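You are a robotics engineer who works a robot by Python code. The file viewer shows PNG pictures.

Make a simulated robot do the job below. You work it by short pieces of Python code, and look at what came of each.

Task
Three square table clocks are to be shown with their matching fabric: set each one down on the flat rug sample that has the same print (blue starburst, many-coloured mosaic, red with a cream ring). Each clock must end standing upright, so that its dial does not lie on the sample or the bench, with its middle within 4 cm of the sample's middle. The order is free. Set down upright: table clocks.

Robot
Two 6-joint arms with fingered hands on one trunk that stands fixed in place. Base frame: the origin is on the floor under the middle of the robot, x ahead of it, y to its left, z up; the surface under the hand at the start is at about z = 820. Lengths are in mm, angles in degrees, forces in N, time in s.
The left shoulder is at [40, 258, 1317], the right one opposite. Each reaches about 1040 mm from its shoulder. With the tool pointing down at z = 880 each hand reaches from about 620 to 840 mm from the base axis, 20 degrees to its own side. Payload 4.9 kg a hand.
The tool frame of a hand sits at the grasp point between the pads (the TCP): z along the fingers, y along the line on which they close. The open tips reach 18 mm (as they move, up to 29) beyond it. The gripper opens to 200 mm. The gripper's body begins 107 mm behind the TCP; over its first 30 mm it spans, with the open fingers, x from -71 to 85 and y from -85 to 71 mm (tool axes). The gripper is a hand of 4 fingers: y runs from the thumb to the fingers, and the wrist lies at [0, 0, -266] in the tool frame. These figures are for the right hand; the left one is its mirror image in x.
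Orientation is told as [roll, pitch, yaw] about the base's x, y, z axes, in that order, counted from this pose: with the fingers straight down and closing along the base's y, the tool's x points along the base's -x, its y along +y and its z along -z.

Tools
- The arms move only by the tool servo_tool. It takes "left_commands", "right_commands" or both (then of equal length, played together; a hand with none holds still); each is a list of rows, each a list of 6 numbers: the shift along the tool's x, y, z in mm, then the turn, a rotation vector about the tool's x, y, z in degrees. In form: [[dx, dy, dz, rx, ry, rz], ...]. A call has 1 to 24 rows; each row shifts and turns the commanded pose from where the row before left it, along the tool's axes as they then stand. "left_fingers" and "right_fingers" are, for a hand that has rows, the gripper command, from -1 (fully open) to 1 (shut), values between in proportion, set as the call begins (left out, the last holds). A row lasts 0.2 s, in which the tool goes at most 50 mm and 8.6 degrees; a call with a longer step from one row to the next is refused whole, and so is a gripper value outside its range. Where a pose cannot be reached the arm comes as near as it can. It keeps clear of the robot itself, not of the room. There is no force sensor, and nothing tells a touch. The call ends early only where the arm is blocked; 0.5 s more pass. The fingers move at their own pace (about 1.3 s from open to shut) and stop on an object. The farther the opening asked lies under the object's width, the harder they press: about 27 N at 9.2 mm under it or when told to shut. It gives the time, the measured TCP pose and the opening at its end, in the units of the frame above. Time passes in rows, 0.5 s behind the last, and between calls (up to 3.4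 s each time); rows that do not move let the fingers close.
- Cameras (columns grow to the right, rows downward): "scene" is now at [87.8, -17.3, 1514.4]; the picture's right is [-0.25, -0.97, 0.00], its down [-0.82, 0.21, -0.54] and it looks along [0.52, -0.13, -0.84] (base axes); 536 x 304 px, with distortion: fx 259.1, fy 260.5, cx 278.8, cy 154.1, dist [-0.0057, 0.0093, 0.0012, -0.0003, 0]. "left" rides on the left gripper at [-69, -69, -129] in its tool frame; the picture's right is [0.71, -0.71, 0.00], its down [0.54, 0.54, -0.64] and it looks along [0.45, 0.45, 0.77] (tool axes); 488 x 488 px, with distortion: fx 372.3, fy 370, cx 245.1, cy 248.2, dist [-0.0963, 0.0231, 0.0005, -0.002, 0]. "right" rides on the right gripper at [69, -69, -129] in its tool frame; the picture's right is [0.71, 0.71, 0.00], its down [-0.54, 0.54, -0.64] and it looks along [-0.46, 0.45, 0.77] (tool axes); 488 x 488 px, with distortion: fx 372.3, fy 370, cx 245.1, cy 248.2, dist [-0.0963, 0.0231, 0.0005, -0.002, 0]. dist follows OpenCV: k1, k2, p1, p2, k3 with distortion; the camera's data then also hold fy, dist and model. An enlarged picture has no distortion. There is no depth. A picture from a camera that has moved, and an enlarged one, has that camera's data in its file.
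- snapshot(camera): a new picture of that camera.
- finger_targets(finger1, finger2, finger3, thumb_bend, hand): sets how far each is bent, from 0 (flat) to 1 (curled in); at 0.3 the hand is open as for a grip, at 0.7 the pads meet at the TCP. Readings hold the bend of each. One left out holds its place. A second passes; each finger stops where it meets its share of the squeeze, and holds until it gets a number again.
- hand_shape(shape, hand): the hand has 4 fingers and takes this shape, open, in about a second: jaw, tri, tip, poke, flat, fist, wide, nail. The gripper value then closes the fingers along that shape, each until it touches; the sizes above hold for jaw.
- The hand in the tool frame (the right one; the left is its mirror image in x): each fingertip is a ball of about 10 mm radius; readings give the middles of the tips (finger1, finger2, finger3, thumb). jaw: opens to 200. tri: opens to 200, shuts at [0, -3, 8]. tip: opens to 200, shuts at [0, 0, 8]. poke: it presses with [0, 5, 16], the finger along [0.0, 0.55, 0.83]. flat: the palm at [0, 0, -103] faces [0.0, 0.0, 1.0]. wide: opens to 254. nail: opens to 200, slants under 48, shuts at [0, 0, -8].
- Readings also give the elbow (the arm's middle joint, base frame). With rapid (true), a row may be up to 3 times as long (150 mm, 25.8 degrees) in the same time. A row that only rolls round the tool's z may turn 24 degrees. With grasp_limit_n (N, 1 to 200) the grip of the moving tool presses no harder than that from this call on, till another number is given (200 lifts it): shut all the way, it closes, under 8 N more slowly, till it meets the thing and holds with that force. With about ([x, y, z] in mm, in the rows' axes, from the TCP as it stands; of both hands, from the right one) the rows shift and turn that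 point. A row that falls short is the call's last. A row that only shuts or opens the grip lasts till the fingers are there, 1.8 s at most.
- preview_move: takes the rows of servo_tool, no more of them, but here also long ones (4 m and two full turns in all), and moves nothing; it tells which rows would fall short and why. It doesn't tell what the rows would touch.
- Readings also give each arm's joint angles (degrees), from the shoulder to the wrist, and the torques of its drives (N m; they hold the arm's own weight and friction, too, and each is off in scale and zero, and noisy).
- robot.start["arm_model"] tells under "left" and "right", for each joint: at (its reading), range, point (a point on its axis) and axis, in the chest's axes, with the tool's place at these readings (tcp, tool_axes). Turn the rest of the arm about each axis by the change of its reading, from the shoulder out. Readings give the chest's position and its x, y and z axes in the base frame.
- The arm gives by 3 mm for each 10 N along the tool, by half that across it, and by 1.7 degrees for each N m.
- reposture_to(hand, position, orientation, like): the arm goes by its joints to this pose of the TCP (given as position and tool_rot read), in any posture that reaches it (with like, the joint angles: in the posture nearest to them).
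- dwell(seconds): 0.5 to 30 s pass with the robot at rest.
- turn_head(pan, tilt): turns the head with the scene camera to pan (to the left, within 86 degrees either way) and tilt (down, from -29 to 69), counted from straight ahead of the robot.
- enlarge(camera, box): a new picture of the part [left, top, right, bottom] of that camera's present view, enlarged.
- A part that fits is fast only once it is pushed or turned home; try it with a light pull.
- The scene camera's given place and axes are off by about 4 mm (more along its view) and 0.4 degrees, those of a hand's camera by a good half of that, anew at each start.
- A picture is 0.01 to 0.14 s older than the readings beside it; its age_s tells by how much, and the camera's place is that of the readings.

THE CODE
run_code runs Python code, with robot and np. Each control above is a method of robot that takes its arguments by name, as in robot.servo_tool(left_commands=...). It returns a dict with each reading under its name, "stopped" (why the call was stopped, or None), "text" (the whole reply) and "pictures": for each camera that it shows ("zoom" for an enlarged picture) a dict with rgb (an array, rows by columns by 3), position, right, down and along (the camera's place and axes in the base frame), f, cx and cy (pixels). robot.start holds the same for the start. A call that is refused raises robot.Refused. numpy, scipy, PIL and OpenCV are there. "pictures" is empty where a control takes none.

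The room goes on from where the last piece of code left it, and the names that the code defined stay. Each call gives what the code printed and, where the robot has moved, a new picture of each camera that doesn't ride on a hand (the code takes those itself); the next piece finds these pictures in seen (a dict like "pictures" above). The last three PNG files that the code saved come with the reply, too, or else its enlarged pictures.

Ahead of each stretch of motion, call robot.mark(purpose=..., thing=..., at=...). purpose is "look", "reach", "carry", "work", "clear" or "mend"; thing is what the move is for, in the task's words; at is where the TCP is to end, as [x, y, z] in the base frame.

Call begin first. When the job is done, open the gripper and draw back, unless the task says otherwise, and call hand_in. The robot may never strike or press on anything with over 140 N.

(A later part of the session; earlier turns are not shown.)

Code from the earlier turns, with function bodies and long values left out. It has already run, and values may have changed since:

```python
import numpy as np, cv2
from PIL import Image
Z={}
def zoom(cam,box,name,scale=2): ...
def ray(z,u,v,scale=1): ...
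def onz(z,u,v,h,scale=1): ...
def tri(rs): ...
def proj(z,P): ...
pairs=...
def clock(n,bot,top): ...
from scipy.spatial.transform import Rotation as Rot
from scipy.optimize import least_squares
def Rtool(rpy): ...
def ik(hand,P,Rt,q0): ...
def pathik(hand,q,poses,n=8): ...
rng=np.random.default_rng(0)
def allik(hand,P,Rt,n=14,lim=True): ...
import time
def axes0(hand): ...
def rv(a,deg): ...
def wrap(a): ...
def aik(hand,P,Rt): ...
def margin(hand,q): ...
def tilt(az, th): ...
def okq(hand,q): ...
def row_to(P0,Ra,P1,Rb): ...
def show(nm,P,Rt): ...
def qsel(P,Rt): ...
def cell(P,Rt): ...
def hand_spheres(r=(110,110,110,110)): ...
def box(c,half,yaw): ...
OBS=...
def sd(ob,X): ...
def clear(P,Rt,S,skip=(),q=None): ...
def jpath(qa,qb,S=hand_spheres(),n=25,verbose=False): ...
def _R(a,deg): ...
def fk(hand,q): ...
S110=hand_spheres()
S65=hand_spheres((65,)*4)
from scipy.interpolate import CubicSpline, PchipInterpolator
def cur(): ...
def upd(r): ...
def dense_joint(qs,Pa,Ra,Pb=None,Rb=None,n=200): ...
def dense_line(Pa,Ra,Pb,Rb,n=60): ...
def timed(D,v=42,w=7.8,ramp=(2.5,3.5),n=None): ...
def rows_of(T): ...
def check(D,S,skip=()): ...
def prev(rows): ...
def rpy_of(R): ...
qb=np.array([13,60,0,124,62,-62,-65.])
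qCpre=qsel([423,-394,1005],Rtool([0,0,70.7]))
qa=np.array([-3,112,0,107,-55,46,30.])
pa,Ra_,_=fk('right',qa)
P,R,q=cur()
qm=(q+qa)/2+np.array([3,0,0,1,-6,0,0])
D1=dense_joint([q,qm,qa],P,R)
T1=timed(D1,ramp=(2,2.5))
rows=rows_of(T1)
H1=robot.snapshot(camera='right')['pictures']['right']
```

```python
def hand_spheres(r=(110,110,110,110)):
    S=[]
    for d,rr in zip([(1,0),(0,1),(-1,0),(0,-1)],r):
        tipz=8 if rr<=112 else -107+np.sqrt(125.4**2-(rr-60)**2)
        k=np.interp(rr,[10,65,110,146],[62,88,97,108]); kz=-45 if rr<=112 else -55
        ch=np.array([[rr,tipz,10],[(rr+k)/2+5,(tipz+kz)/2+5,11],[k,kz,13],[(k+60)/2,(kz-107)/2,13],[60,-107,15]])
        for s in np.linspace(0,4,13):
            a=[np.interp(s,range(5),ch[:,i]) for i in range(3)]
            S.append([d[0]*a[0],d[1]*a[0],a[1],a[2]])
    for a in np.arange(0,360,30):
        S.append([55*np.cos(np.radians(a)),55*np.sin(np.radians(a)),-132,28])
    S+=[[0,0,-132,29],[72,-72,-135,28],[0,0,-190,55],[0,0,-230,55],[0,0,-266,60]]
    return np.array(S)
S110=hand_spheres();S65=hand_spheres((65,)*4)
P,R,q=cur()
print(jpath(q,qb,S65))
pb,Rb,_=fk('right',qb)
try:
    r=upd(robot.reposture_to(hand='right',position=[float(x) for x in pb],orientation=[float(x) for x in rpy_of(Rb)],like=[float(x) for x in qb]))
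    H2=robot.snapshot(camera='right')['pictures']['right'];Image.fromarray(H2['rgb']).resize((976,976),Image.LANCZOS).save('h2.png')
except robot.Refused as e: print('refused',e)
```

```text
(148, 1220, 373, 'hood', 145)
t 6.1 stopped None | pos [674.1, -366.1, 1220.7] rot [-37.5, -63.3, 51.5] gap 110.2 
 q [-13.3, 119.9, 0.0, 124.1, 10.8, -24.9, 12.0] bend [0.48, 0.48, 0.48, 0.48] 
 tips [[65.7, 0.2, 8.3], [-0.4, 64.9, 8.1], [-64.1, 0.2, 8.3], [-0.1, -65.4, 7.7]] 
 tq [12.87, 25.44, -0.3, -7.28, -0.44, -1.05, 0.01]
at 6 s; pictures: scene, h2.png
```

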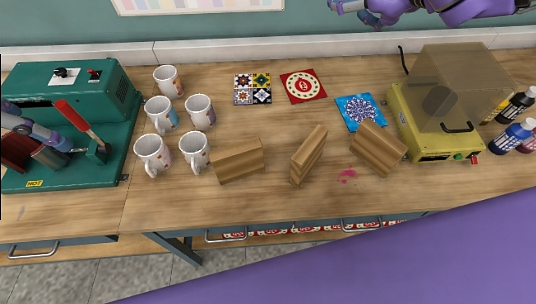

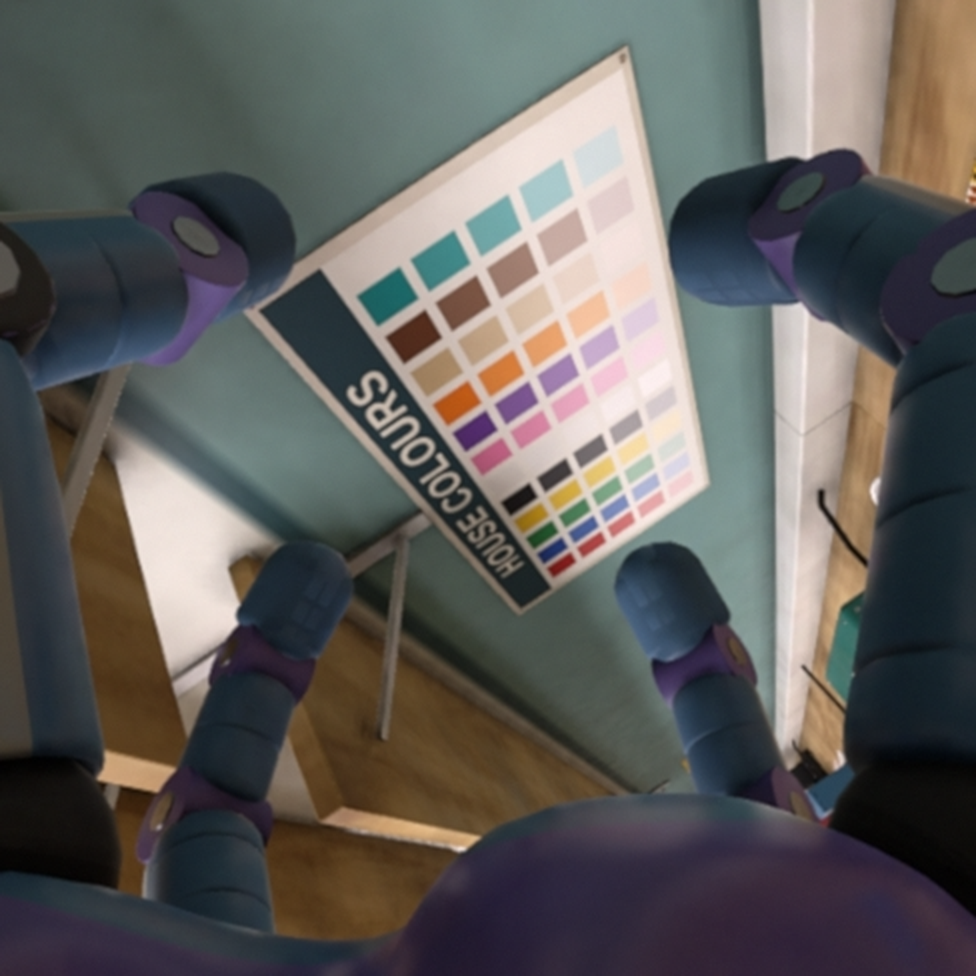

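```python
print(r['text'])
P,R,q=cur()
res=[];t0=time.time()
for it in range(6000):
    Pg=[rng.uniform(480,720),rng.uniform(-420,-220),rng.uniform(1100,1220)]
    az=rng.uniform(-30,50);th=rng.uniform(30,75)
    qg=qsel(Pg,tilt(az,th)@Rtool([0,0,rng.uniform(30,80)]))
    if qg is None or margin('right',qg).min()<8 or qg[1]>29: continue
    a=jpath(q,qg,S65,n=13)
    if a[0]>130 or a[4]<40: continue
    b=jpath(qg,qCpre,S65,n=9)
    res.append((a[2]+b[2],np.round(Pg),round(az),round(th),qg,a,b))
    if time.time()-t0>40: break
res.sort(key=lambda r:r[0])
print(it,len(res))
for x in res[:15]: print(*x)
```

```text
t: 6.1
left_position: [444.8, 406.0, 1129.6]
left_tool_rot: [0.0, 0.0, 0.1]
left_finger_gap: 199.8
left_shape: jaw
left_bend: [0.3, 0.3, 0.3, 0.3]
left_fingertips: [[-110.1, -0.7, 8.4], [0.1, 111.0, 8.4], [109.7, 0.0, 7.9], [0.2, -109.8, 7.4]]
left_joint angles: [-7.3, 131.1, 0.0, 121.1, 144.2, -74.7, 136.8]
left_joint torques: [14.32, 15.85, -1.24, -7.74, 0.11, -0.15, -0.21]
left_elbow: [106.2, 536.2, 1555.7]
right_position: [674.1, -366.1, 1220.7]
right_tool_rot: [-37.5, -63.3, 51.5]
right_finger_gap: 110.2
right_shape: jaw
right_bend: [0.48, 0.48, 0.48, 0.48]
right_fingertips: [[65.7, 0.2, 8.3], [-0.4, 64.9, 8.1], [-64.1, 0.2, 8.3], [-0.1, -65.4, 7.7]]
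right_joint angles: [-13.3, 119.9, 0.0, 124.1, 10.8, -24.9, 12.0]
right_joint torques: [12.87, 25.44, -0.3, -7.28, -0.44, -1.05, 0.01]
right_elbow: [114.3, -579.8, 1490.2]
chest position: [-0.4, 0.3, 1316.9]
chest axes: [[1.0, 0.0, 0.0], [0.0, 1.0, 0.0001], [0.0, -0.0001, 1.0]]
head pan, tilt: [-14.3, 57.6]
5999 345
467 [ 620. -326. 1116.] -6 73 [  -3.7   22.6    0.   135.7   19.4  -70.5 -131. ] (47, 1116, 168, 'C', 111) (79, 984, 299, 'C', 0)
474 [ 596. -403. 1117.] -28 69 [   1.    14.1    0.   135.2    6.6  -90.8 -115.2] (64, 1117, 202, 'hood', 86) (77, 989, 272, 'C', 14)
480 [ 611. -395. 1107.] -27 73 [  -1.2   10.7    0.   132.9   -1.4  -79.2 -117.9] (57, 1107, 188, 'hood', 85) (86, 982, 292, 'C', 15)
482 [ 636. -392. 1109.] -20 74 [  -0.6   20.     0.   130.4    6.5  -73.6 -136. ] (59, 1109, 184, 'hood', 93) (77, 983, 298, 'C', 9)
485 [ 612. -296. 1100.] 3 69 [ -4.7  28.8   0.  136.   31.2 -69.4 -86.8] (53, 1101, 199, 'hood', 91) (71, 984, 286, 'C', -7)
494 [ 621. -349. 1118.] -13 65 [   4.    19.3    0.   134.6   25.3  -90.9 -103.7] (75, 1118, 218, 'hood', 95) (65, 994, 276, 'C', 18)
495 [ 588. -386. 1103.] -21 54 [   7.3   25.8    0.   135.2   38.5 -113.2 -111.5] (100, 1104, 279, 'hood', 70) (43, 1002, 216, 'C', 19)
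502 [ 643. -367. 1162.] -17 73 [   7.    16.3    0.   132.7   14.6  -83.7 -102.3] (71, 1162, 177, 'table', 102) (77, 998, 325, 'C', 23)
503 [ 634. -397. 1129.] -25 74 [   3.7   12.8    0.   130.6    2.7  -80.8 -140.6] (71, 1129, 194, 'hood', 105) (81, 989, 309, 'C', 7)
510 [ 617. -336. 1101.] -19 72 [  -2.2   -2.9    0.   133.7   -2.2  -71.9 -138.5] (53, 1101, 187, 'B', 100) (100, 976, 323, 'C', -7)
510 [ 670. -381. 1137.] -11 74 [   4.7   27.9    0.   127.4   19.5  -71.3 -121.3] (72, 1137, 187, 'hood', 98) (69, 994, 323, 'C', 16)
520 [ 641. -376. 1108.] -24 74 [  2.    6.1   0.  128.9  -2.5 -74.1 -99.3] (71, 1108, 205, 'hood', 89) (87, 982, 315, 'C', 5)
523 [ 619. -280. 1108.] 6 66 [   0.3   25.3    0.   135.    38.8  -77.7 -116.3] (67, 1108, 231, 'B', 95) (66, 991, 292, 'C', 4)
523 [ 643. -394. 1214.] -18 73 [  14.    27.6    0.   133.1   26.9  -94.5 -113.6] (74, 1214, 186, 'table', 122) (62, 1005, 337, 'C', 32)
524 [ 626. -313. 1133.] -11 69 [   3.6    4.6    0.   135.5   15.6  -84.  -139.6] (64, 1133, 202, 'table', 108) (86, 990, 322, 'C', 8)
at 6 s; pictures: none, as the robot has not moved
```

```python
P,R,q=cur()
Pg=np.array([630,-360,1150.]);Rg=tilt(-13,66)@Rtool([0,0,42])
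print(aik('right',Pg,Rg)); qg=qsel(Pg,Rg)
print(jpath(q,qg,S65),jpath(qg,qCpre,S65))
t=robot.preview_move(right_commands=[row_to(P,R,Pg,Rg)])['text'];print(t)
if 'another posture of the arm reaches' in t:
    try:
        r=upd(robot.reposture_to(hand='right',position=[float(x) for x in Pg],orientation=[float(x) for x in rpy_of(Rg)],like=[float(x) for x in qg]))
        H3=robot.snapshot(camera='right')['pictures']['right'];Image.fromarray(H3['rgb']).resize((976,976),Image.LANCZOS).save('h3.png')
    except robot.Refused as e: print('refused',e)
```

```text
[array([  8.4,  23.5,   0. , 134.1, 153. ,  94.4,  31.2]), array([  8.4,  23.5,   0. , 134.1,  29.8, -94.4, -92. ]), array([-27.3, 156.5,   0. , 134.1, 176.1,  60.9, 172.4]), array([-27.3, 156.5,   0. , 134.1,  28.8, -60.9,  25.2])]
(82, 1150, 212, 'hood', 104) (60, 1002, 290, 'C', 30)
right hand would fall short: row 1 (row 1: joint 2 at its end (1 is at the shoulder); short by 17.0 mm and 7.0 degrees; another posture of the arm reaches the last pose)
right fingertips at the last pose, as now bent (base frame): [[610.0, -409.0, 1113.0], [625.0, -320.0, 1098.0], [665.0, -313.0, 1181.0], [650.0, -402.0, 1195.0]]
refused it found no way there; nothing moved
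at 6 s; pictures: scene
```

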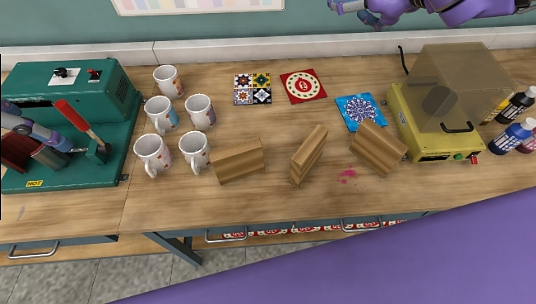

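```python
P,R,q=cur()
for name,qe in [('qg',qg),('qb',qb),('q80',np.array([0,80,0,124,30,-45,-30.])),('q95',np.array([-5,95,0,124,20,-35,-10.]))]:
    D=dense_joint([q,qe],P,R); T=timed(D,n=20); rr=robot.preview_move(right_commands=rows_of(T)); print(name,rr['text'].splitlines()[0])
for s in np.linspace(0,1,9):
    qq=q+(qg-q)*s; p,Rr,pts=fk('right',qq); print(qq,p,'elbow',pts[3],'wrist',pts[5])
print(tri([ray(H1,310,818,2),ray(H2,335,812,2)]))
print(tri([ray(H1,118,690,2),ray(H2,384,738,2)]))
print(tri([ray(H1,195,533,2),ray(H2,520,612,2)]))
```

```text
qg every row is in reach
qb every row is in reach
q80 every row is in reach
q95 every row is in reach
[-13.3 119.9   0.  124.1  10.8 -24.9  12. ] [ 674.4 -364.7 1221. ] elbow [ 114.3 -581.1 1490.4] wrist [ 430.3 -411.3 1315.4]
[-10.6 107.8   0.  125.4  13.2 -33.6  -1. ] [ 674.9 -393.9 1231.8] elbow [  92.8 -612.8 1423.3] wrist [ 418.9 -419.2 1298.9]
[ -7.9  95.8   0.  126.6  15.5 -42.3 -14. ] [ 671.3 -418.9 1233.3] elbow [  77.2 -628.9 1349.7] wrist [ 410.  -419.  1282.2]
[ -5.2  83.7   0.  127.9  17.9 -51.  -27. ] [ 665.  -436.6 1226.2] elbow [  68.6 -628.6 1273.4] wrist [ 403.6 -411.6 1267.1]
[ -2.4  71.7   0.  129.1  20.3 -59.7 -40. ] [ 657.6 -444.6 1212.4] elbow [  67.4 -611.9 1198.4] wrist [ 399.4 -397.8 1255.1]
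[  0.3  59.6   0.  130.4  22.7 -68.4 -53. ] [ 650.  -441.  1194.6] elbow [  73.3 -579.6 1128.4] wrist [ 397.1 -378.8 1247.6]
[  3.   47.6   0.  131.6  25.  -77.1 -66. ] [ 642.9 -425.2 1176.2] elbow [  85.5 -533.1 1067.2] wrist [ 395.8 -356.1 1245.4]
[  5.7  35.5   0.  132.9  27.4 -85.7 -79. ] [ 636.4 -397.7 1160.4] elbow [ 102.4 -474.5 1018. ] wrist [ 394.8 -331.1 1248.9]
[  8.4  23.5   0.  134.1  29.8 -94.4 -92. ] [ 629.8 -359.9 1150.2] elbow [ 122.2 -406.3  983.1] wrist [ 393.2 -305.3 1258.2]
(array([ 621.9, -351.6, 1297.7]), [np.float64(14.616472513428116), np.float64(14.616472513427926)])
(array([ 902.8,   40.4, 1418.9]), [np.float64(0.9321292969011268), np.float64(0.9321292969009553)])
(array([1081.4,  245.3, 1283.7]), [np.float64(0.8555392730532027), np.float64(0.8555392730533479)])
at 6 s; pictures: scene
```

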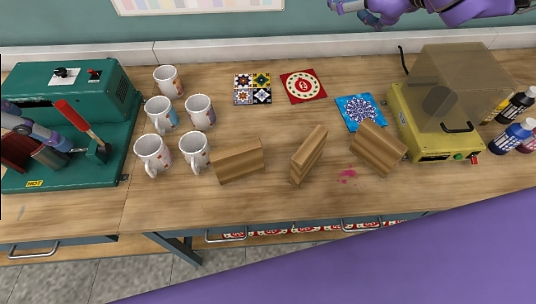

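```python
robot.mark(purpose='look',thing='free space beside the right elbow',at=[674,-366,1221])
r=upd(robot.turn_head(pan=-80,tilt=32))
SC2=robot.snapshot(camera='scene')['pictures']['scene']
print({k:v for k,v in SC2.items() if k!='rgb'})
im=cv2.resize(SC2['rgb'],None,fx=3,fy=3,interpolation=cv2.INTER_CUBIC)
for s in np.linspace(0,1,9):
    e=fk('right',q+(qg-q)*s)[2][3]; u=(proj(SC2,e)+.5)*3; cv2.circle(im,(int(u[0]),int(u[1])),6,(255,0,0),2)
Image.fromarray(im).save('right_side.png')
```

```text
t 7.9 stopped None | pos [674.1, -366.2, 1220.7] rot [-37.5, -63.3, 51.5] gap 110.2 
 q [-13.3, 119.7, 0.0, 124.0, 11.0, -24.8, 11.7] bend [0.48, 0.48, 0.48, 0.48] 
 tips [[65.7, 0.2, 8.3], [-0.4, 64.9, 8.1], [-64.1, 0.2, 8.3], [-0.1, -65.4, 7.7]] 
 tq [13.05, 24.15, -0.02, -7.02, -0.46, -1.14, -0.03]
{'position': array([  35.7,  -89.3, 1550.9]), 'right': array([-1. , -0.2,  0. ]), 'down': array([-0.1,  0.5, -0.8]), 'along': array([ 0.1, -0.8, -0.5]), 'f': 259.1, 'cx': 278.8, 'cy': 154.1, 'fy': 260.5, 'dist': array([-0.,  0.,  0., -0.,  0.]), 'model': 'radial', 'age_s': 0.021}
at 8 s; pictures: scene, right_side.png
```

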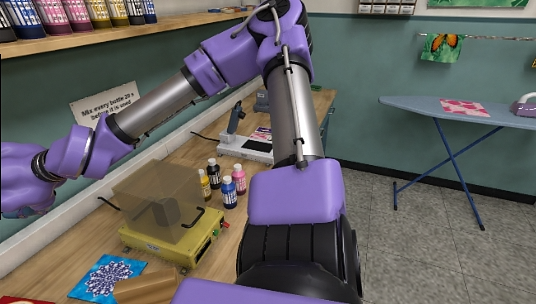

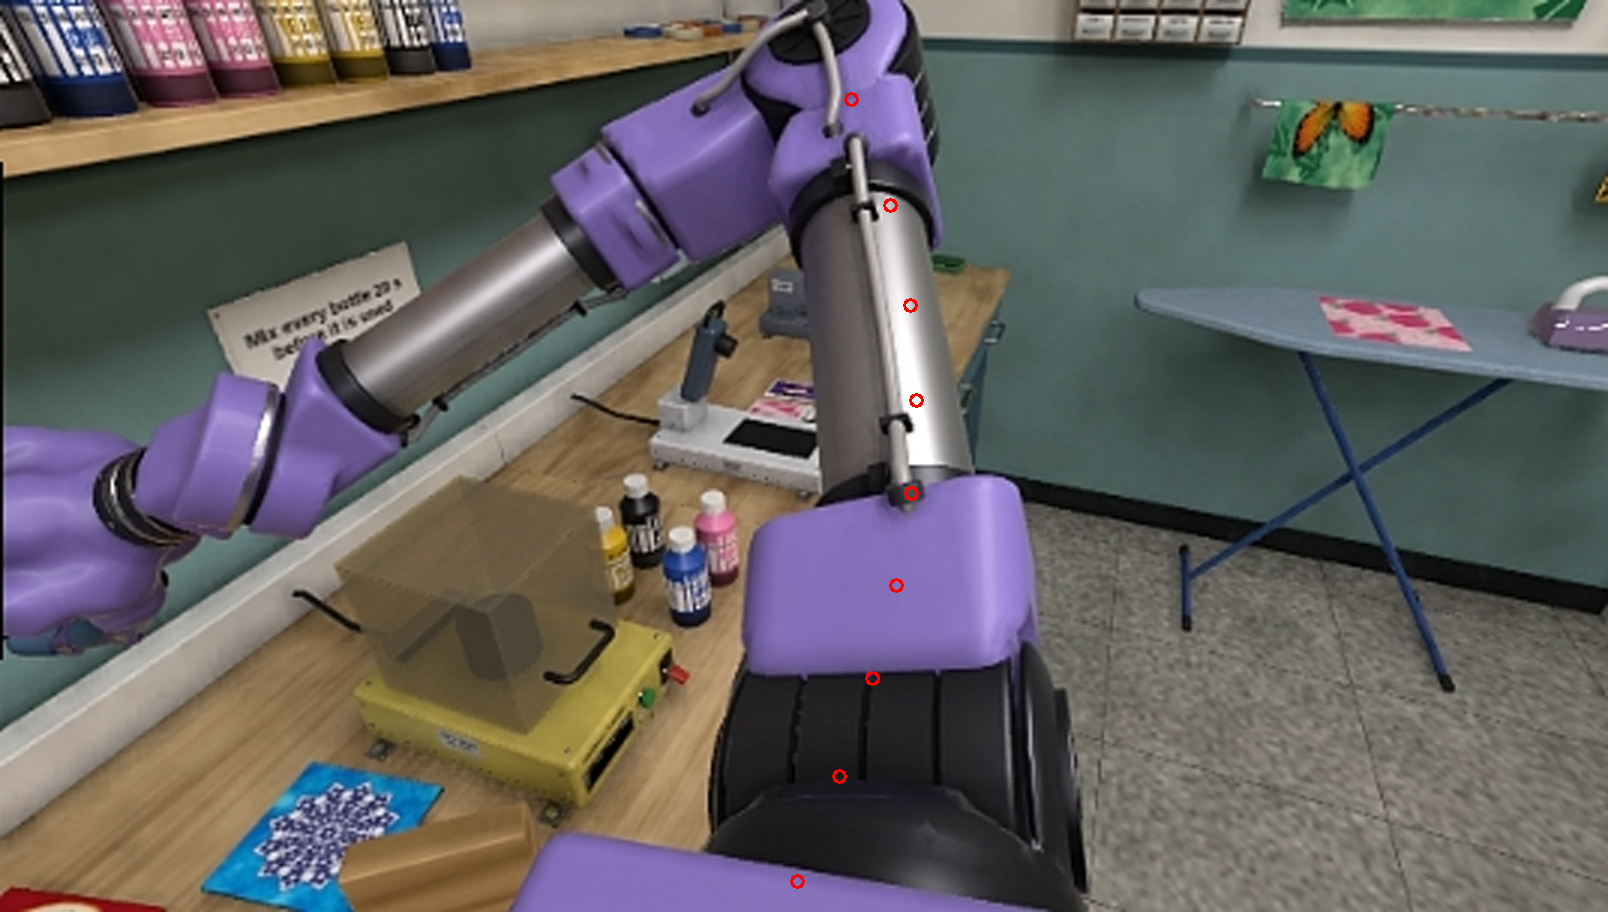

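```python
P,R,q=cur()
Ppre=np.array([423,-394,1005.]);Rpre=Rtool([0,0,70.7])
print(jpath(q,qCpre,S65,verbose=True,n=11))
qtest=np.array([12,20,0,118,90,-135,-75.]); pt,Rt_,_=fk('right',qtest)
print([x for x in aik('right',pt,Rt_)])
qv=np.array([0,70,0,126,50,-80,-35.])
for name,way in [('lin',[q,qCpre]),('via',[q,qv,qCpre])]:
    D=dense_joint(way,P,R,Ppre,Rpre); check(D,S65)
    for n in (None,14,16,18,20,22):
        T=timed(D,n=n); rows=rows_of(T)
        rr=robot.preview_move(right_commands=rows+[row_to(Ppre,Rpre,pt,Rt_)]); print(name,len(rows),rr['text'].splitlines()[0][:200])
```

```text
0.0 [ 674.6 -365.6 1220.6] [ 0.9  0.2 -0.4] hood 156
0.1 [ 677.9 -423.9 1226.1] [ 0.9 -0.  -0.3] hood 144
0.2 [ 665.  -477.1 1210.8] [ 0.9 -0.2 -0.4] hood 107
0.3 [ 638.9 -515.9 1178.8] [ 0.8 -0.3 -0.5] hood 62
0.4 [ 603.8 -535.2 1137.6] [ 0.7 -0.4 -0.6] hood 23
0.5 [ 564.1 -534.4 1095.4] [ 0.6 -0.4 -0.7] hood 3
0.6 [ 523.8 -517.3 1059. ] [ 0.4 -0.3 -0.8] hood 7
0.7 [ 486.6 -489.8 1032.4] [ 0.3 -0.3 -0.9] hood -6
0.8 [ 455.8 -457.9 1016. ] [ 0.1 -0.2 -1. ] hood 25
0.9 [ 433.9 -425.6 1007.9] [ 0.1 -0.1 -1. ] C 31
1.0 [ 423.1 -393.9 1005.2] [ 0.  0. -1.] C 42
(161, 1005, 519, 'hood', -6)
[array([ 12. ,  20. ,   0. , 118. , 169.3, 135. ,   4.3]), array([  12.,   20.,    0.,  118.,   90., -135.,  -75.]), array([-41.7, 160. ,   0. , 118. ,  47.4,  10.8, -30.8]), array([ -41.7,  160. ,    0. ,  118. , -127.2,  -10.8,  154.7])]
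clear {'hood': -11, 'mach': 106, 'B': 81, 'C': 29}
lin 22 every row is in reach
lin 14 every row is in reach
lin 16 every row is in reach
lin 18 right hand would fall short: row 19 (row 19: joint 2 at its end (1 is at the shoulder); short by 89.0 mm and 13.0 degrees; another posture of the arm reaches the last pose)
lin 20 right hand would fall short: row 21 (row 21: joint 2 at its end (1 is at the shoulder); short by 87.0 mm and 13.0 degrees; another posture of the arm reaches the last pose)
lin 22 every row is in reach
clear {'hood': 29, 'mach': 106, 'B': 81, 'C': 23}
via 20 every row is in reach
via 14 every row is in reach
via 16 right hand would fall short: row 17 (row 17: joint 2 at its end (1 is at the shoulder); short by 87.0 mm and 13.0 degrees; another posture of the arm reaches the last pose)
via 18 every row is in reach
via 20 every row is in reach
via 22 right hand would fall short: row 23 (row 23: joint 2 at its end (1 is at the shoulder); short by 87.0 mm and 13.0 degrees; another posture of the arm reaches the last pose)
at 8 s; pictures: scene
```

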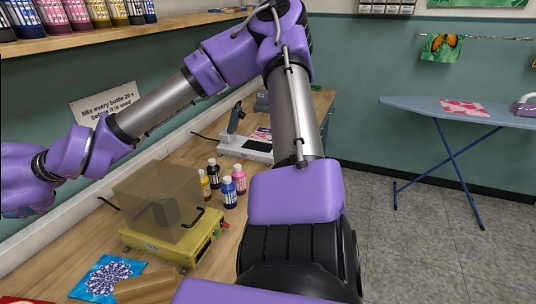

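```python
SH=np.array([39.6,-257.6,1316.9])
def wz_of(Dn):
    u=np.array([32.8,0,-373.2]); f=np.array([-32.8,0,-397.8]); lu,lf=np.linalg.norm(u),np.linalg.norm(f)
    q3=np.degrees(np.arccos((Dn*Dn-lu*lu-lf*lf)/(2*lu*lf))+np.arctan2(32.8,373.2)+np.arctan2(32.8,397.8))
    return -(u+rv([0,-1,0],q3)@f)[2]
def wcoords(P,R):
    d=P-266*R[:,2]-SH; Dn=np.linalg.norm(d); return np.degrees(np.arctan2(d[2],d[0])),Dn,wz_of(Dn)+d[1]
def wpoint(phi,Dn,g):
    y=-(wz_of(Dn)-g); r_=np.sqrt(Dn*Dn-y*y); return SH+np.array([r_*np.cos(np.radians(phi)),y,r_*np.sin(np.radians(phi))])
P,R,q=cur()
w0=wcoords(P,R);w1=wcoords(Ppre,Rpre);print(w0,w1)
def cross_path(eps,s1=.28,s2=.42,ph=(.1,.65),n=200):
    g=PchipInterpolator([0,s1,s2,1],[w0[2],-eps,-eps,w1[2]])
    phi=PchipInterpolator([0,s1-.08,s2+.12,1],[w0[0],w0[0]+(w1[0]-w0[0])*ph[0],w0[0]+(w1[0]-w0[0])*ph[1],w1[0]])
    w=Rot.from_matrix(Rpre@R.T).as_rotvec(); out=[]
    for s in np.linspace(0,1,n):
        Rs=rv([1,0,0],8*np.sin(np.pi*s))@Rot.from_rotvec(w*s).as_matrix()@R
        W=wpoint(phi(s),w0[1]+(w1[1]-w0[1])*s,g(s)); out.append((W+266*Rs[:,2],Rs,None))
    return out
D=cross_path(1);check(D,S65)
for p_,R_,_ in D[::20]+[D[-1]]: print(p_,[x for x in aik('right',p_,R_) if x[5]<0])
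for eps in (-1,0,1,2,4):
  for ph in ((.1,.65),(0,.9)):
    D=cross_path(eps,ph=ph); o=[]
    for n in (13,14,15,16,17,18,19,20,21):
        rows=rows_of(timed(D,n=n))
        t=robot.preview_move(right_commands=rows+[row_to(Ppre,Rpre,pt,Rt_)])['text'].splitlines()[0]
        o.append('Y' if 'every' in t else ('n' if 'short: row %d ('%(n+1) in t else t[28:60]))
    print(eps,ph,len(timed(D))-1,*o)
```

```text
(np.float64(-0.20242552418435864), np.float64(420.18096810004346), np.float64(22.320789145292594)) (np.float64(-6.826862338473708), np.float64(409.5208541698456), np.float64(29.990083016484675))
clear {'hood': 70, 'mach': 112, 'B': 72, 'C': 34}
[ 674.1 -366.2 1220.7] [array([ 12.6,  61. ,   0. , 124. ,  62. , -60.9, -65.1]), array([-13. , 119. ,   0. , 124. ,  12.3, -24.7,   9.7])]
[ 653.4 -364.  1193.5] [array([  8.2,  70.9,   0. , 124.2,  70.5, -56.2, -67.2]), array([ -9.1, 109.1,   0. , 124.2,  46.2, -22.9, -33.3])]
[ 630.8 -359.  1166.7] [array([  2.3,  83. ,   0. , 124.4,  78.5, -48.2, -70.7]), array([ -4.1,  97. ,   0. , 124.4,  74.9, -34. , -65.4])]
[ 607.9 -350.5 1138.6] []
[ 583.2 -343.6 1109.1] []
[ 556.6 -341.4 1081.6] []
[ 529.4 -343.3 1058.3] [array([ -0.5,  80.2,   0. , 125.2, 103.3, -74.7, -88.3]), array([ -9.4,  99.8,   0. , 125.2, 106.7, -52.4, -94.5])]
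[ 501.9 -350.1 1037.8] [array([  1.8,  73.3,   0. , 125.4, 106.7, -91.5, -86.9]), array([-13. , 106.7,   0. , 125.4, 111.9, -53. , -99.3])]
[ 474.5 -361.6 1021.1] [array([   3.8,   66.9,    0. ,  125.6,  110.8, -109.5,  -83.3]), array([ -16.1,  113.1,    0. ,  125.6,  116.1,  -55. , -102.8])]
[ 447.6 -377.  1009.7] [array([   5.7,   60.8,    0. ,  125.7,  117.5, -129.9,  -76.4]), array([ -18.9,  119.2,    0. ,  125.7,  119.6,  -58.1, -105.3])]
[ 423. -394. 1005.] [array([   7.5,   55.1,    0. ,  125.9,  132.2, -156.6,  -60.9]), array([ -21.1,  124.9,    0. ,  125.9,  122.8,  -61.7, -106.9])]
-1 (0.1, 0.65) 14 n n n n n n n n n
-1 (0, 0.9) 14 n n n n n n n n n
0 (0.1, 0.65) 14 n n n n n n n n n
0 (0, 0.9) 14 n n n n n n n n n
1 (0.1, 0.65) 14 Y Y Y Y Y Y Y Y Y
1 (0, 0.9) 14 Y n Y n Y Y Y Y Y
2 (0.1, 0.65) 14 Y Y Y Y Y Y Y Y Y
2 (0, 0.9) 14 Y Y Y Y Y Y Y Y Y
4 (0.1, 0.65) 14  row 4, 5, 6 (row 4: the arm can  row 4 (row 4: the arm can't tak  row 4 (row 4: the arm can't tak  row 6 (row 6: the arm can't tak  row 5, 6, 7, 8, 9 (row 5: the a  row 5, 6 (row 5: the arm can't   row 5, 6, 8 (row 5: the arm can  row 5, 6, 8 (row 5: the arm can  row 6, 9 (row 6: the arm can't 
4 (0, 0.9) 14  row 4, 5, 6, 7, 8 (row 4: the a  row 4 (row 4: the arm can't tak  row 4 (row 4: the arm can't tak  row 5, 6, 7, 8 (row 5: the arm   row 4, 6 (row 4: the arm can't   row 5, 6, 7, 8, 9 (row 5: the a  row 5, 6, 7, 8, 9 (row 5: the a  row 6, 9 (row 6: the arm can't   row 6, 9 (row 6: the arm can't
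at 8 s; pictures: scene
```

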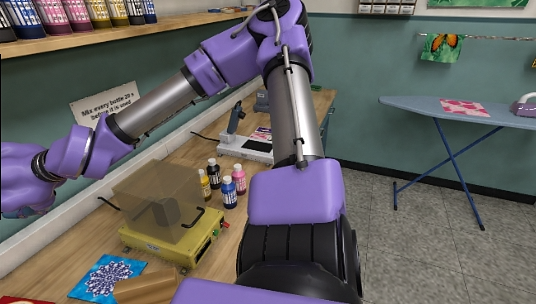

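```python
robot.mark(purpose='look',thing='table clocks and samples',at=[674,-366,1221])
r=upd(robot.turn_head(pan=-14.3,tilt=57.6))
P,R,q=cur(); w0=wcoords(P,R)
D=cross_path(1.8);rows=rows_of(timed(D,n=16))
t=robot.preview_move(right_commands=rows+[row_to(Ppre,Rpre,pt,Rt_)])['text'].splitlines()[0];print(t)
if 'every' in t:
    robot.mark(purpose='reach',thing='red table clock with the cream ring',at=[423,-394,925])
    r=upd(robot.servo_tool(right_commands=rows))
    H3=robot.snapshot(camera='right')['pictures']['right'];Image.fromarray(H3['rgb']).resize((976,976),Image.LANCZOS).save('h3.png')
```

```text
t 9.7 stopped None | pos [674.1, -366.2, 1220.7] rot [-37.4, -63.4, 51.4] gap 110.2 
 q [-13.3, 119.7, 0.0, 124.0, 11.0, -24.8, 11.7] bend [0.48, 0.48, 0.48, 0.48] 
 tips [[65.7, 0.2, 8.3], [-0.4, 64.9, 8.1], [-64.1, 0.2, 8.3], [-0.1, -65.4, 7.7]] 
 tq [13.38, 24.72, 0.03, -7.06, -0.45, -1.16, 0.03]
every row is in reach
t 13.5 stopped None | pos [421.9, -391.9, 1005.3] rot [0.3, 0.1, 70.3] gap 110.2 
 q [-21.5, 126.6, 0.0, 126.0, 123.8, -60.6, -107.0] bend [0.48, 0.48, 0.48, 0.48] 
 tips [[65.7, 0.2, 8.3], [-0.4, 64.9, 8.1], [-64.1, 0.2, 8.3], [-0.1, -65.4, 7.7]] 
 tq [12.67, 22.32, -0.18, -6.08, -0.01, -0.27, 0.02]
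["right joints allow a turn about the tool's z of: [280.0, -60.0]"]
at 13 s; pictures: scene, h3.png
```

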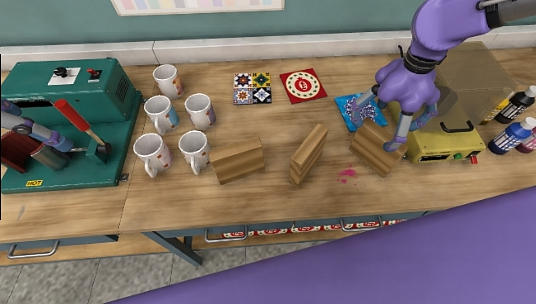

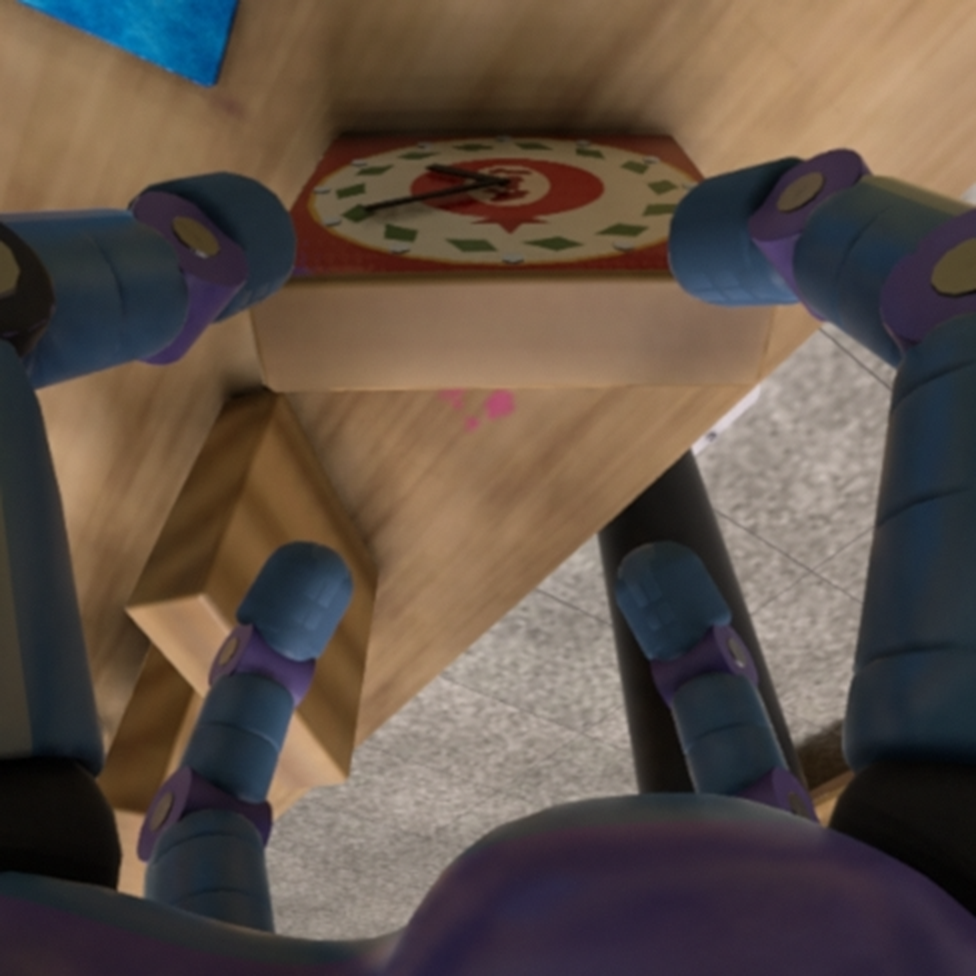

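```python
zoom('right',[100,30,400,260],'r6')
zoom('right',[40,180,220,420],'r7')
P,R,q=cur();pf,Rf,_=fk('right',q);print(pf,rpy_of(Rf),wcoords(P,R),wcoords(pf,Rf))
```

```text
r6 (488, 488, 3) 576.6 234.5 413.7
r7 (488, 488, 3) 722.2 476.0 137.2
[ 422.2 -391.1 1006.1] [ 0.3  0.2 70.3] (np.float64(-6.776816794453415), np.float64(409.1486403870874), np.float64(31.670075861455132)) (np.float64(-6.6556390255923), np.float64(408.98481141794105), np.float64(32.665581873749574))
at 13 s; pictures: r6.png, r7.png
```

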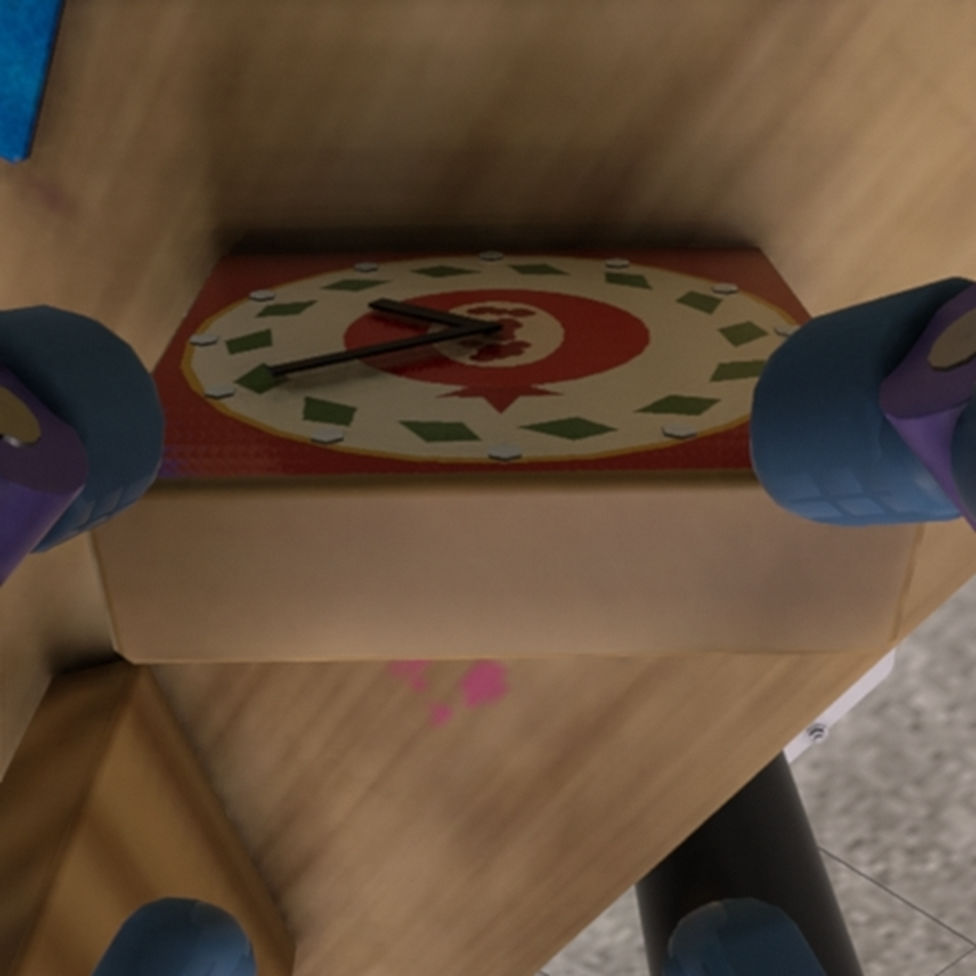

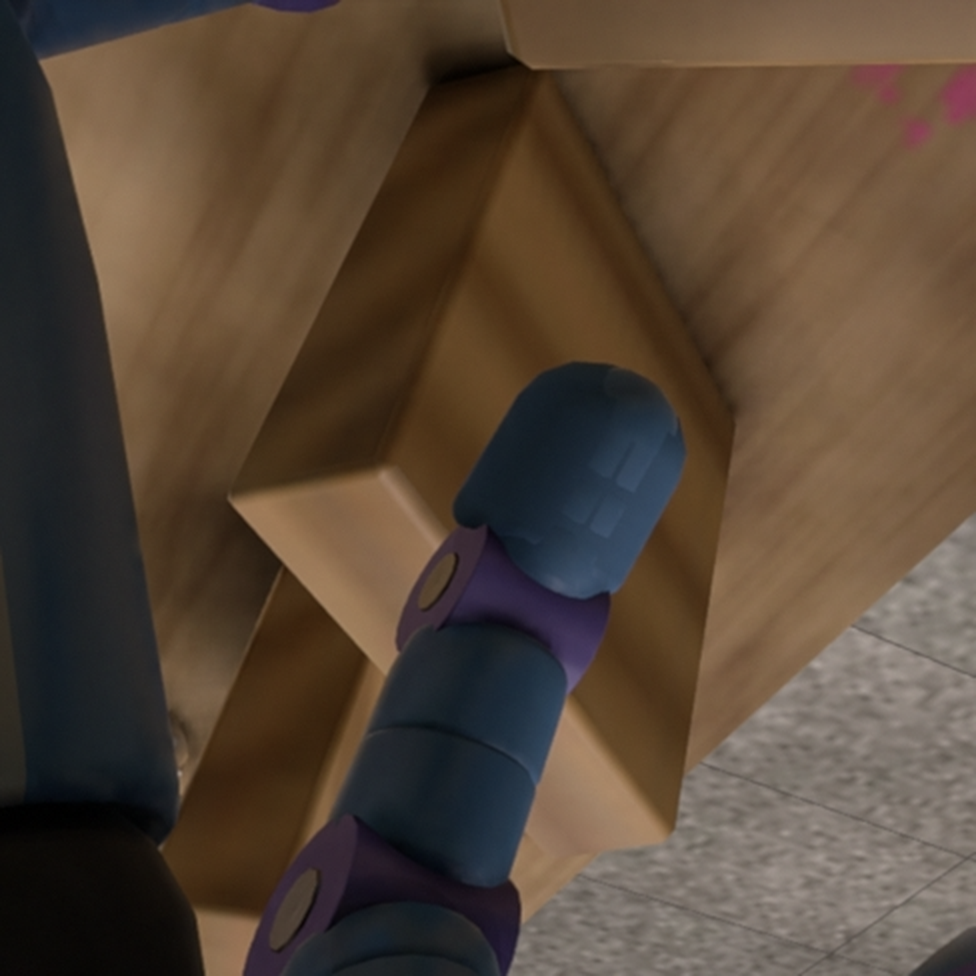

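```python
VIEW={'c1':'S','c2':'S','c3':'S','s12':'S','s3':'S','r1':'H0','r2':'H0','r5':'H1','r6':'H3','r7':'H3'}
COBS=[('B',-1,1,1,'c2',388,333),('B',-1,-1,1,'c2',472,383),('B',1,-1,1,'c2',680,108),('B',1,1,1,'c2',602,67),('B',-1,1,0,'c2',373,514),('B',-1,-1,0,'c2',443,558),('B',1,-1,0,'c2',626,313),
('B',1,1,1,'r7',226,496),('B',1,-1,1,'r7',388,465),('B',-1,-1,1,'r7',675,838),('B',-1,-1,0,'r7',735,418),
('C',1,-1,1,'c3',421,137),('C',-1,-1,1,'c3',730,387),('C',-1,1,1,'c3',797,332),('C',1,1,1,'c3',478,91),('C',1,-1,0,'c3',334,342),('C',-1,-1,0,'c3',601,564),
('C',1,1,1,'r1',556,800),('C',1,-1,1,'r1',708,796),('C',1,1,0,'r1',397,568),('C',1,-1,1,'r6',120,662),('C',-1,-1,1,'r6',897,652),('C',1,1,0,'r6',235,243),('C',-1,1,0,'r6',757,243),
('A',1,-1,1,'c1',281,322),('A',-1,-1,1,'c1',735,183),('A',-1,1,1,'c1',700,99),('A',1,1,1,'c1',253,235),('A',1,-1,0,'c1',366,527),('A',-1,-1,0,'c1',753,403)]
POBS={k:list(v) for k,v in pairs.items() if not k.startswith('C_')}
POBS['blue_nl'].append(('r6',24,161));POBS['red_nl'].append(('r5',835,192))
POBS.update({'my':[('s12',367,232),('r5',275,293)],'mk':[('s12',372,371),('r5',508,446)],'mw':[('s12',197,238),('r5',233,479)],'ml':[('s12',194,378),('r5',441,617)]})
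def camfix(z,b):
    M=np.array([z['right'],z['down'],z['along']]).T
    M2=M@Rot.from_rotvec(np.radians(b[3:6])).as_matrix()
    o=dict(z);o['position']=np.array(z['position'])+M@b[:3];o['right'],o['down'],o['along']=M2.T;return o
def corner(c,dim,zt,se,sn,top):
    a=np.radians(c[2]);e=np.array([np.cos(a),np.sin(a),0]);n=np.array([np.sin(a),-np.cos(a),0])*c[3]
    return np.array([c[0],c[1],zt+top*dim[2]])+se*e*dim[0]/2+sn*n*dim[1]/2
C0={'A':[479,0,96.3],'B':[447,-195,-49.6],'C':[423,-394,25.7]};NS={'A':1,'B':-1,'C':1}
def bundle():
    hv=sorted(set(v for v in VIEW.values() if v!='S')); pk=list(POBS)
    x0=np.r_[np.zeros(12+6*len(hv)),820,5.5,137,33,135,np.ravel([C0[k] for k in 'ABC']),np.ravel([onz(Z[POBS[k][0][0]],*POBS[k][0][1:],822,2)[:2] for k in pk])]
    def un(x):
        i=12+6*len(hv); return x[:6],x[6:12],x[12:i].reshape(-1,6),x[i],x[i+1],x[i+2:i+5],dict(zip('ABC',x[i+5:i+14].reshape(3,3))),dict(zip(pk,x[i+14:].reshape(-1,2)))
    def f(x):
        bs,bh,bv,zt,th,dim,cl,pp=un(x)
        cams={n:camfix(Z[n],bs if v=='S' else bh+bv[hv.index(v)]) for n,v in VIEW.items()}
        r_=[bs/np.array([3,3,5,.3,.3,.3]),bh/np.array([1.8,1.8,2.5,.2,.2,.2]),(bv/np.array([.8,.8,.8,.15,.15,.15])).ravel(),[(zt-820)/5,(th-5.5)/1]]
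        def res(n,X,u,v,s):
            c=cams[n];d=(X-c['position'])@c['along'];return (proj(c,X)-((np.array([u,v])+.5)/2-.5))*d/c['f']/s
        for k,se,sn,top,n,u,v in COBS: r_.append(res(n,corner([*cl[k],NS[k]],dim,zt,se,sn,top),u,v,1.2))
        for k in pk:
            for n,u,v in POBS[k]: r_.append(res(n,np.r_[pp[k],zt+th],u,v,.6))
        return np.concatenate(r_)
    s=least_squares(f,x0,loss='soft_l1'); o=un(s.x); print('rms',np.sqrt(np.mean(s.fun**2)).round(2),'max',np.abs(s.fun).max().round(1))
    return o
np.set_printoptions(precision=2,suppress=True)
bs,bh,bv,zt,th,dim,CL,PP=bundle();print(bs,bh,bv,zt,th,dim,CL,sep='\n')
SAMP={'blue':PP['blue_c'],'red':np.mean([PP[k] for k in PP if k.startswith('red')],0),'mosaic':np.mean([PP[k] for k in ('my','mk','mw','ml')],0)};print(SAMP)
```

```text
rms 0.71 max 2.9
[ 2.96 -4.8  -4.19 -0.37  0.25  0.03]
[-0.38 -0.74  0.31 -0.05  0.11 -0.07]
[[ 0.01 -0.07 -0.21 -0.06  0.07 -0.06]
 [ 0.07 -0.18  0.06  0.14  0.01  0.04]
 [-0.16  0.11  0.18 -0.08 -0.02 -0.02]]
819.1639991809732
5.1376672682716205
[137.15  32.78 137.79]
{'A': array([473.83,  -5.18,  96.16]), 'B': array([ 441.96, -199.76,  -49.86]), 'C': array([ 418.96, -399.91,   26.1 ])}
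{'blue': array([ 613.91, -456.83]), 'red': array([ 785.37, -296.77]), 'mosaic': array([ 819.97, -107.9 ])}
at 13 s; pictures: none, as the robot has not moved
```

```python
np.set_printoptions(precision=1,suppress=True)
for k in 'ABC': OBS[k]=box([CL[k][0],CL[k][1],888],[68.6,16.4,69],CL[k][2])
OBS['hood']=box([514,-652,975],[96,85,86],-10);OBS['mach']=box([494,-649,855],[142,108,37],-10)
P,R,q=cur()
RC=Rtool([0,0,CL['C'][2]+45]);PC=np.array([*CL['C'][:2],942.])
from scipy.optimize import brentq
def lean_for(P_,R_,g):
    a=brentq(lambda a: wcoords(P_,rv([1,0,0],a)@R_)[2]-g,-20,20); return rv([1,0,0],a)@R_,a
P1=np.array([*CL['C'][:2],1002.])
for eps in (0,1,2,3,4,5,6,8):
    R1,a=lean_for(P1,RC,-eps)
    gs=np.linspace(0,1,6)
    D=dense_line(P,R,P1,R1);rows=rows_of(timed(D,n=5,ramp=(1.5,4)))
    print(eps,round(a,1),robot.preview_move(right_commands=rows)['text'].splitlines()[0])
check(D,S65)
```

```text
0 8.5 every row is in reach
1 8.9 every row is in reach
2 9.3 every row is in reach
3 9.8 every row is in reach
4 10.2 every row is in reach
5 10.6 every row is in reach
6 11.1 every row is in reach
8 12.0 every row is in reach
clear {'hood': 38, 'mach': 99, 'B': 73, 'C': 26}
at 13 s; pictures: scene
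```

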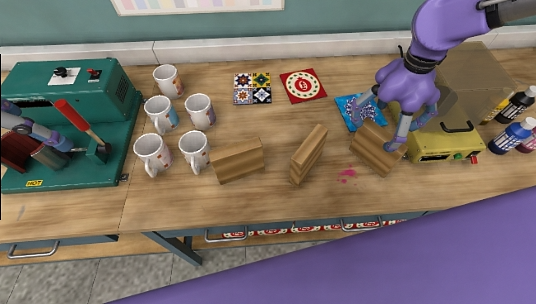

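```python
def leg2(P1,R1,eps,hold=.35,n=100):
    g1=wcoords(PC,RC)[2]; out=[]
    for s in np.linspace(0,1,n):
        u=max(0,(s-hold)/(1-hold)); g=-eps+(g1+eps)*(u*u*(3-2*u))
        Ps=P1+(PC-P1)*s; out.append((Ps,lean_for(Ps,RC,g)[0],None))
    w=Rot.from_matrix(R1@out[0][1].T).as_rotvec()
    return [(p,Rot.from_rotvec(w*(1-i/(n-1))).as_matrix()@r_,None) for i,(p,r_,_) in enumerate(out)]
def uniform(D,n,ramp=(1,2)):
    k=np.arange(n)+.5; sp=np.minimum(1,np.minimum(k/ramp[0],(n-k)/ramp[1])); u=np.r_[0,np.cumsum(sp)]/sp.sum()
    return [D[int(round(x*(len(D)-1)))][:2] for x in u]
for eps in (-1,0,.5,1,2,3,4,6):
    R1,a=lean_for(P1,RC,-eps); o=[]
    r1=rows_of(timed(dense_line(P,R,P1,R1),n=5,ramp=(1.5,4)))
    for n in (7,9,11,13):
        D2=leg2(P1,R1,eps); r2=rows_of(uniform(D2,n))
        t=robot.preview_move(right_commands=r1+r2+[row_to(PC,RC,pt,Rt_)])['text'].splitlines()[0]
        o.append('Y' if 'every' in t else ('n' if 'short: row %d ('%(n+6) in t else t[28:]))
    print(eps,*o)
check(D2,S65)
```

```text
-1 n Y n Y
0 Y Y Y Y
0.5 Y Y Y Y
1 Y Y Y Y
2 Y Y Y  row 8, 9 (row 8: the arm can't take that pose from this posture; short by 6.0 mm and 1.0 degrees; another posture of the arm reaches the last pose)
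3  row 6, 7 (row 6: the arm can't take that pose from this posture; short by 3.0 mm and 1.0 degrees; another posture of the arm reaches the last pose)  row 6, 7, 8 (row 6: the arm can't take that pose from this posture; short by 3.0 mm and 1.0 degrees; another posture of the arm reaches the last pose)  row 7, 8, 9 (row 7: the arm can't take that pose from this posture; short by 5.0 mm and 1.0 degrees; another posture of the arm reaches the last pose)  row 7, 8, 9, 10 (row 7: the arm can't take that pose from this posture; short by 4.0 mm and 1.0 degrees; another posture of the arm reaches the last pose)
4  row 7 (row 7: the arm can't take that pose from this posture; short by 11.0 mm and 1.0 degrees; another posture of the arm reaches the last pose)  row 6, 7, 8 (row 6: the arm can't take that pose from this posture; short by 4.0 mm and 1.0 degrees; another posture of the arm reaches the last pose)  row 6, 7, 8, 9 (row 6: the arm can't take that pose from this posture; short by 3.0 mm and 1.0 degrees; another posture of the arm reaches the last pose)  row 7, 8, 9 (row 7: the arm can't take that pose from this posture; short by 6.0 mm and 1.0 degrees; another posture of the arm reaches the last pose)
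6  row 6, 7, 8 (row 6: the arm can't take that pose from this posture; short by 6.0 mm and 1.0 degrees; another posture of the arm reaches the last pose)  row 6, 7, 8 (row 6: the arm can't take that pose from this posture; short by 5.0 mm and 1.0 degrees; another posture of the arm reaches the last pose)  row 6, 7, 8, 9, 10 (row 6: the arm can't take that pose from this posture; short by 4.0 mm and 1.0 degrees; another posture of the arm reaches the last pose)  row 6, 7, 8, 9, 10 (row 6: the arm can't take that pose from this posture; short by 4.0 mm and 1.0 degrees; another posture of the arm reaches the last pose)
clear {'hood': 19, 'mach': 63, 'table': 104, 'B': 53, 'C': 17}
at 13 s; pictures: scene
```

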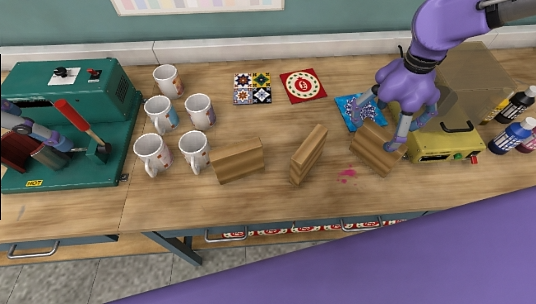

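```python
def lean_for(P_,R_,g,az=20):
    a=brentq(lambda a: wcoords(P_,tilt(az,a)@R_)[2]-g,-12,14); return tilt(az,a)@R_,a
for eps in (-2,-1,-.5,0,.5,1,2,3):
    R1,a=lean_for(P1,RC,-eps); o=[]
    r1=rows_of(timed(dense_line(P,R,P1,R1),n=5,ramp=(1.5,4)))
    for n in (6,7,8,9,10,11,13):
        D2=leg2(P1,R1,eps); r2=rows_of(uniform(D2,n))
        t=robot.preview_move(right_commands=r1+r2+[row_to(PC,RC,pt,Rt_)])['text'].splitlines()[0]
        o.append('Y' if 'every' in t else ('n' if 'short: row %d ('%(n+6) in t else 'S'))
    print(eps,round(a,1),*o)
check(D2,S65)
print(qsel(PC,RC))
zoom('scene',[340,0,500,170],'handview',scale=3)
```

```text
-2 4.1 n n n n n n n
-1 4.3 n n Y Y Y n n
-0.5 4.4 n Y Y Y Y Y Y
0 4.5 Y Y Y Y Y Y Y
0.5 4.6 Y Y Y Y Y Y Y
1 4.7 Y Y Y Y Y Y Y
2 4.9 Y Y S S S S S
3 5.1 S S S S S S S
clear {'hood': 38, 'mach': 63, 'table': 104, 'B': 53, 'C': 19}
[  -0.6   53.5    0.   124.2  112.3 -140.2  -78.5]
handview (306, 536, 3) 468.0 36.4 277.6
at 13 s; pictures: scene, handview.png
```

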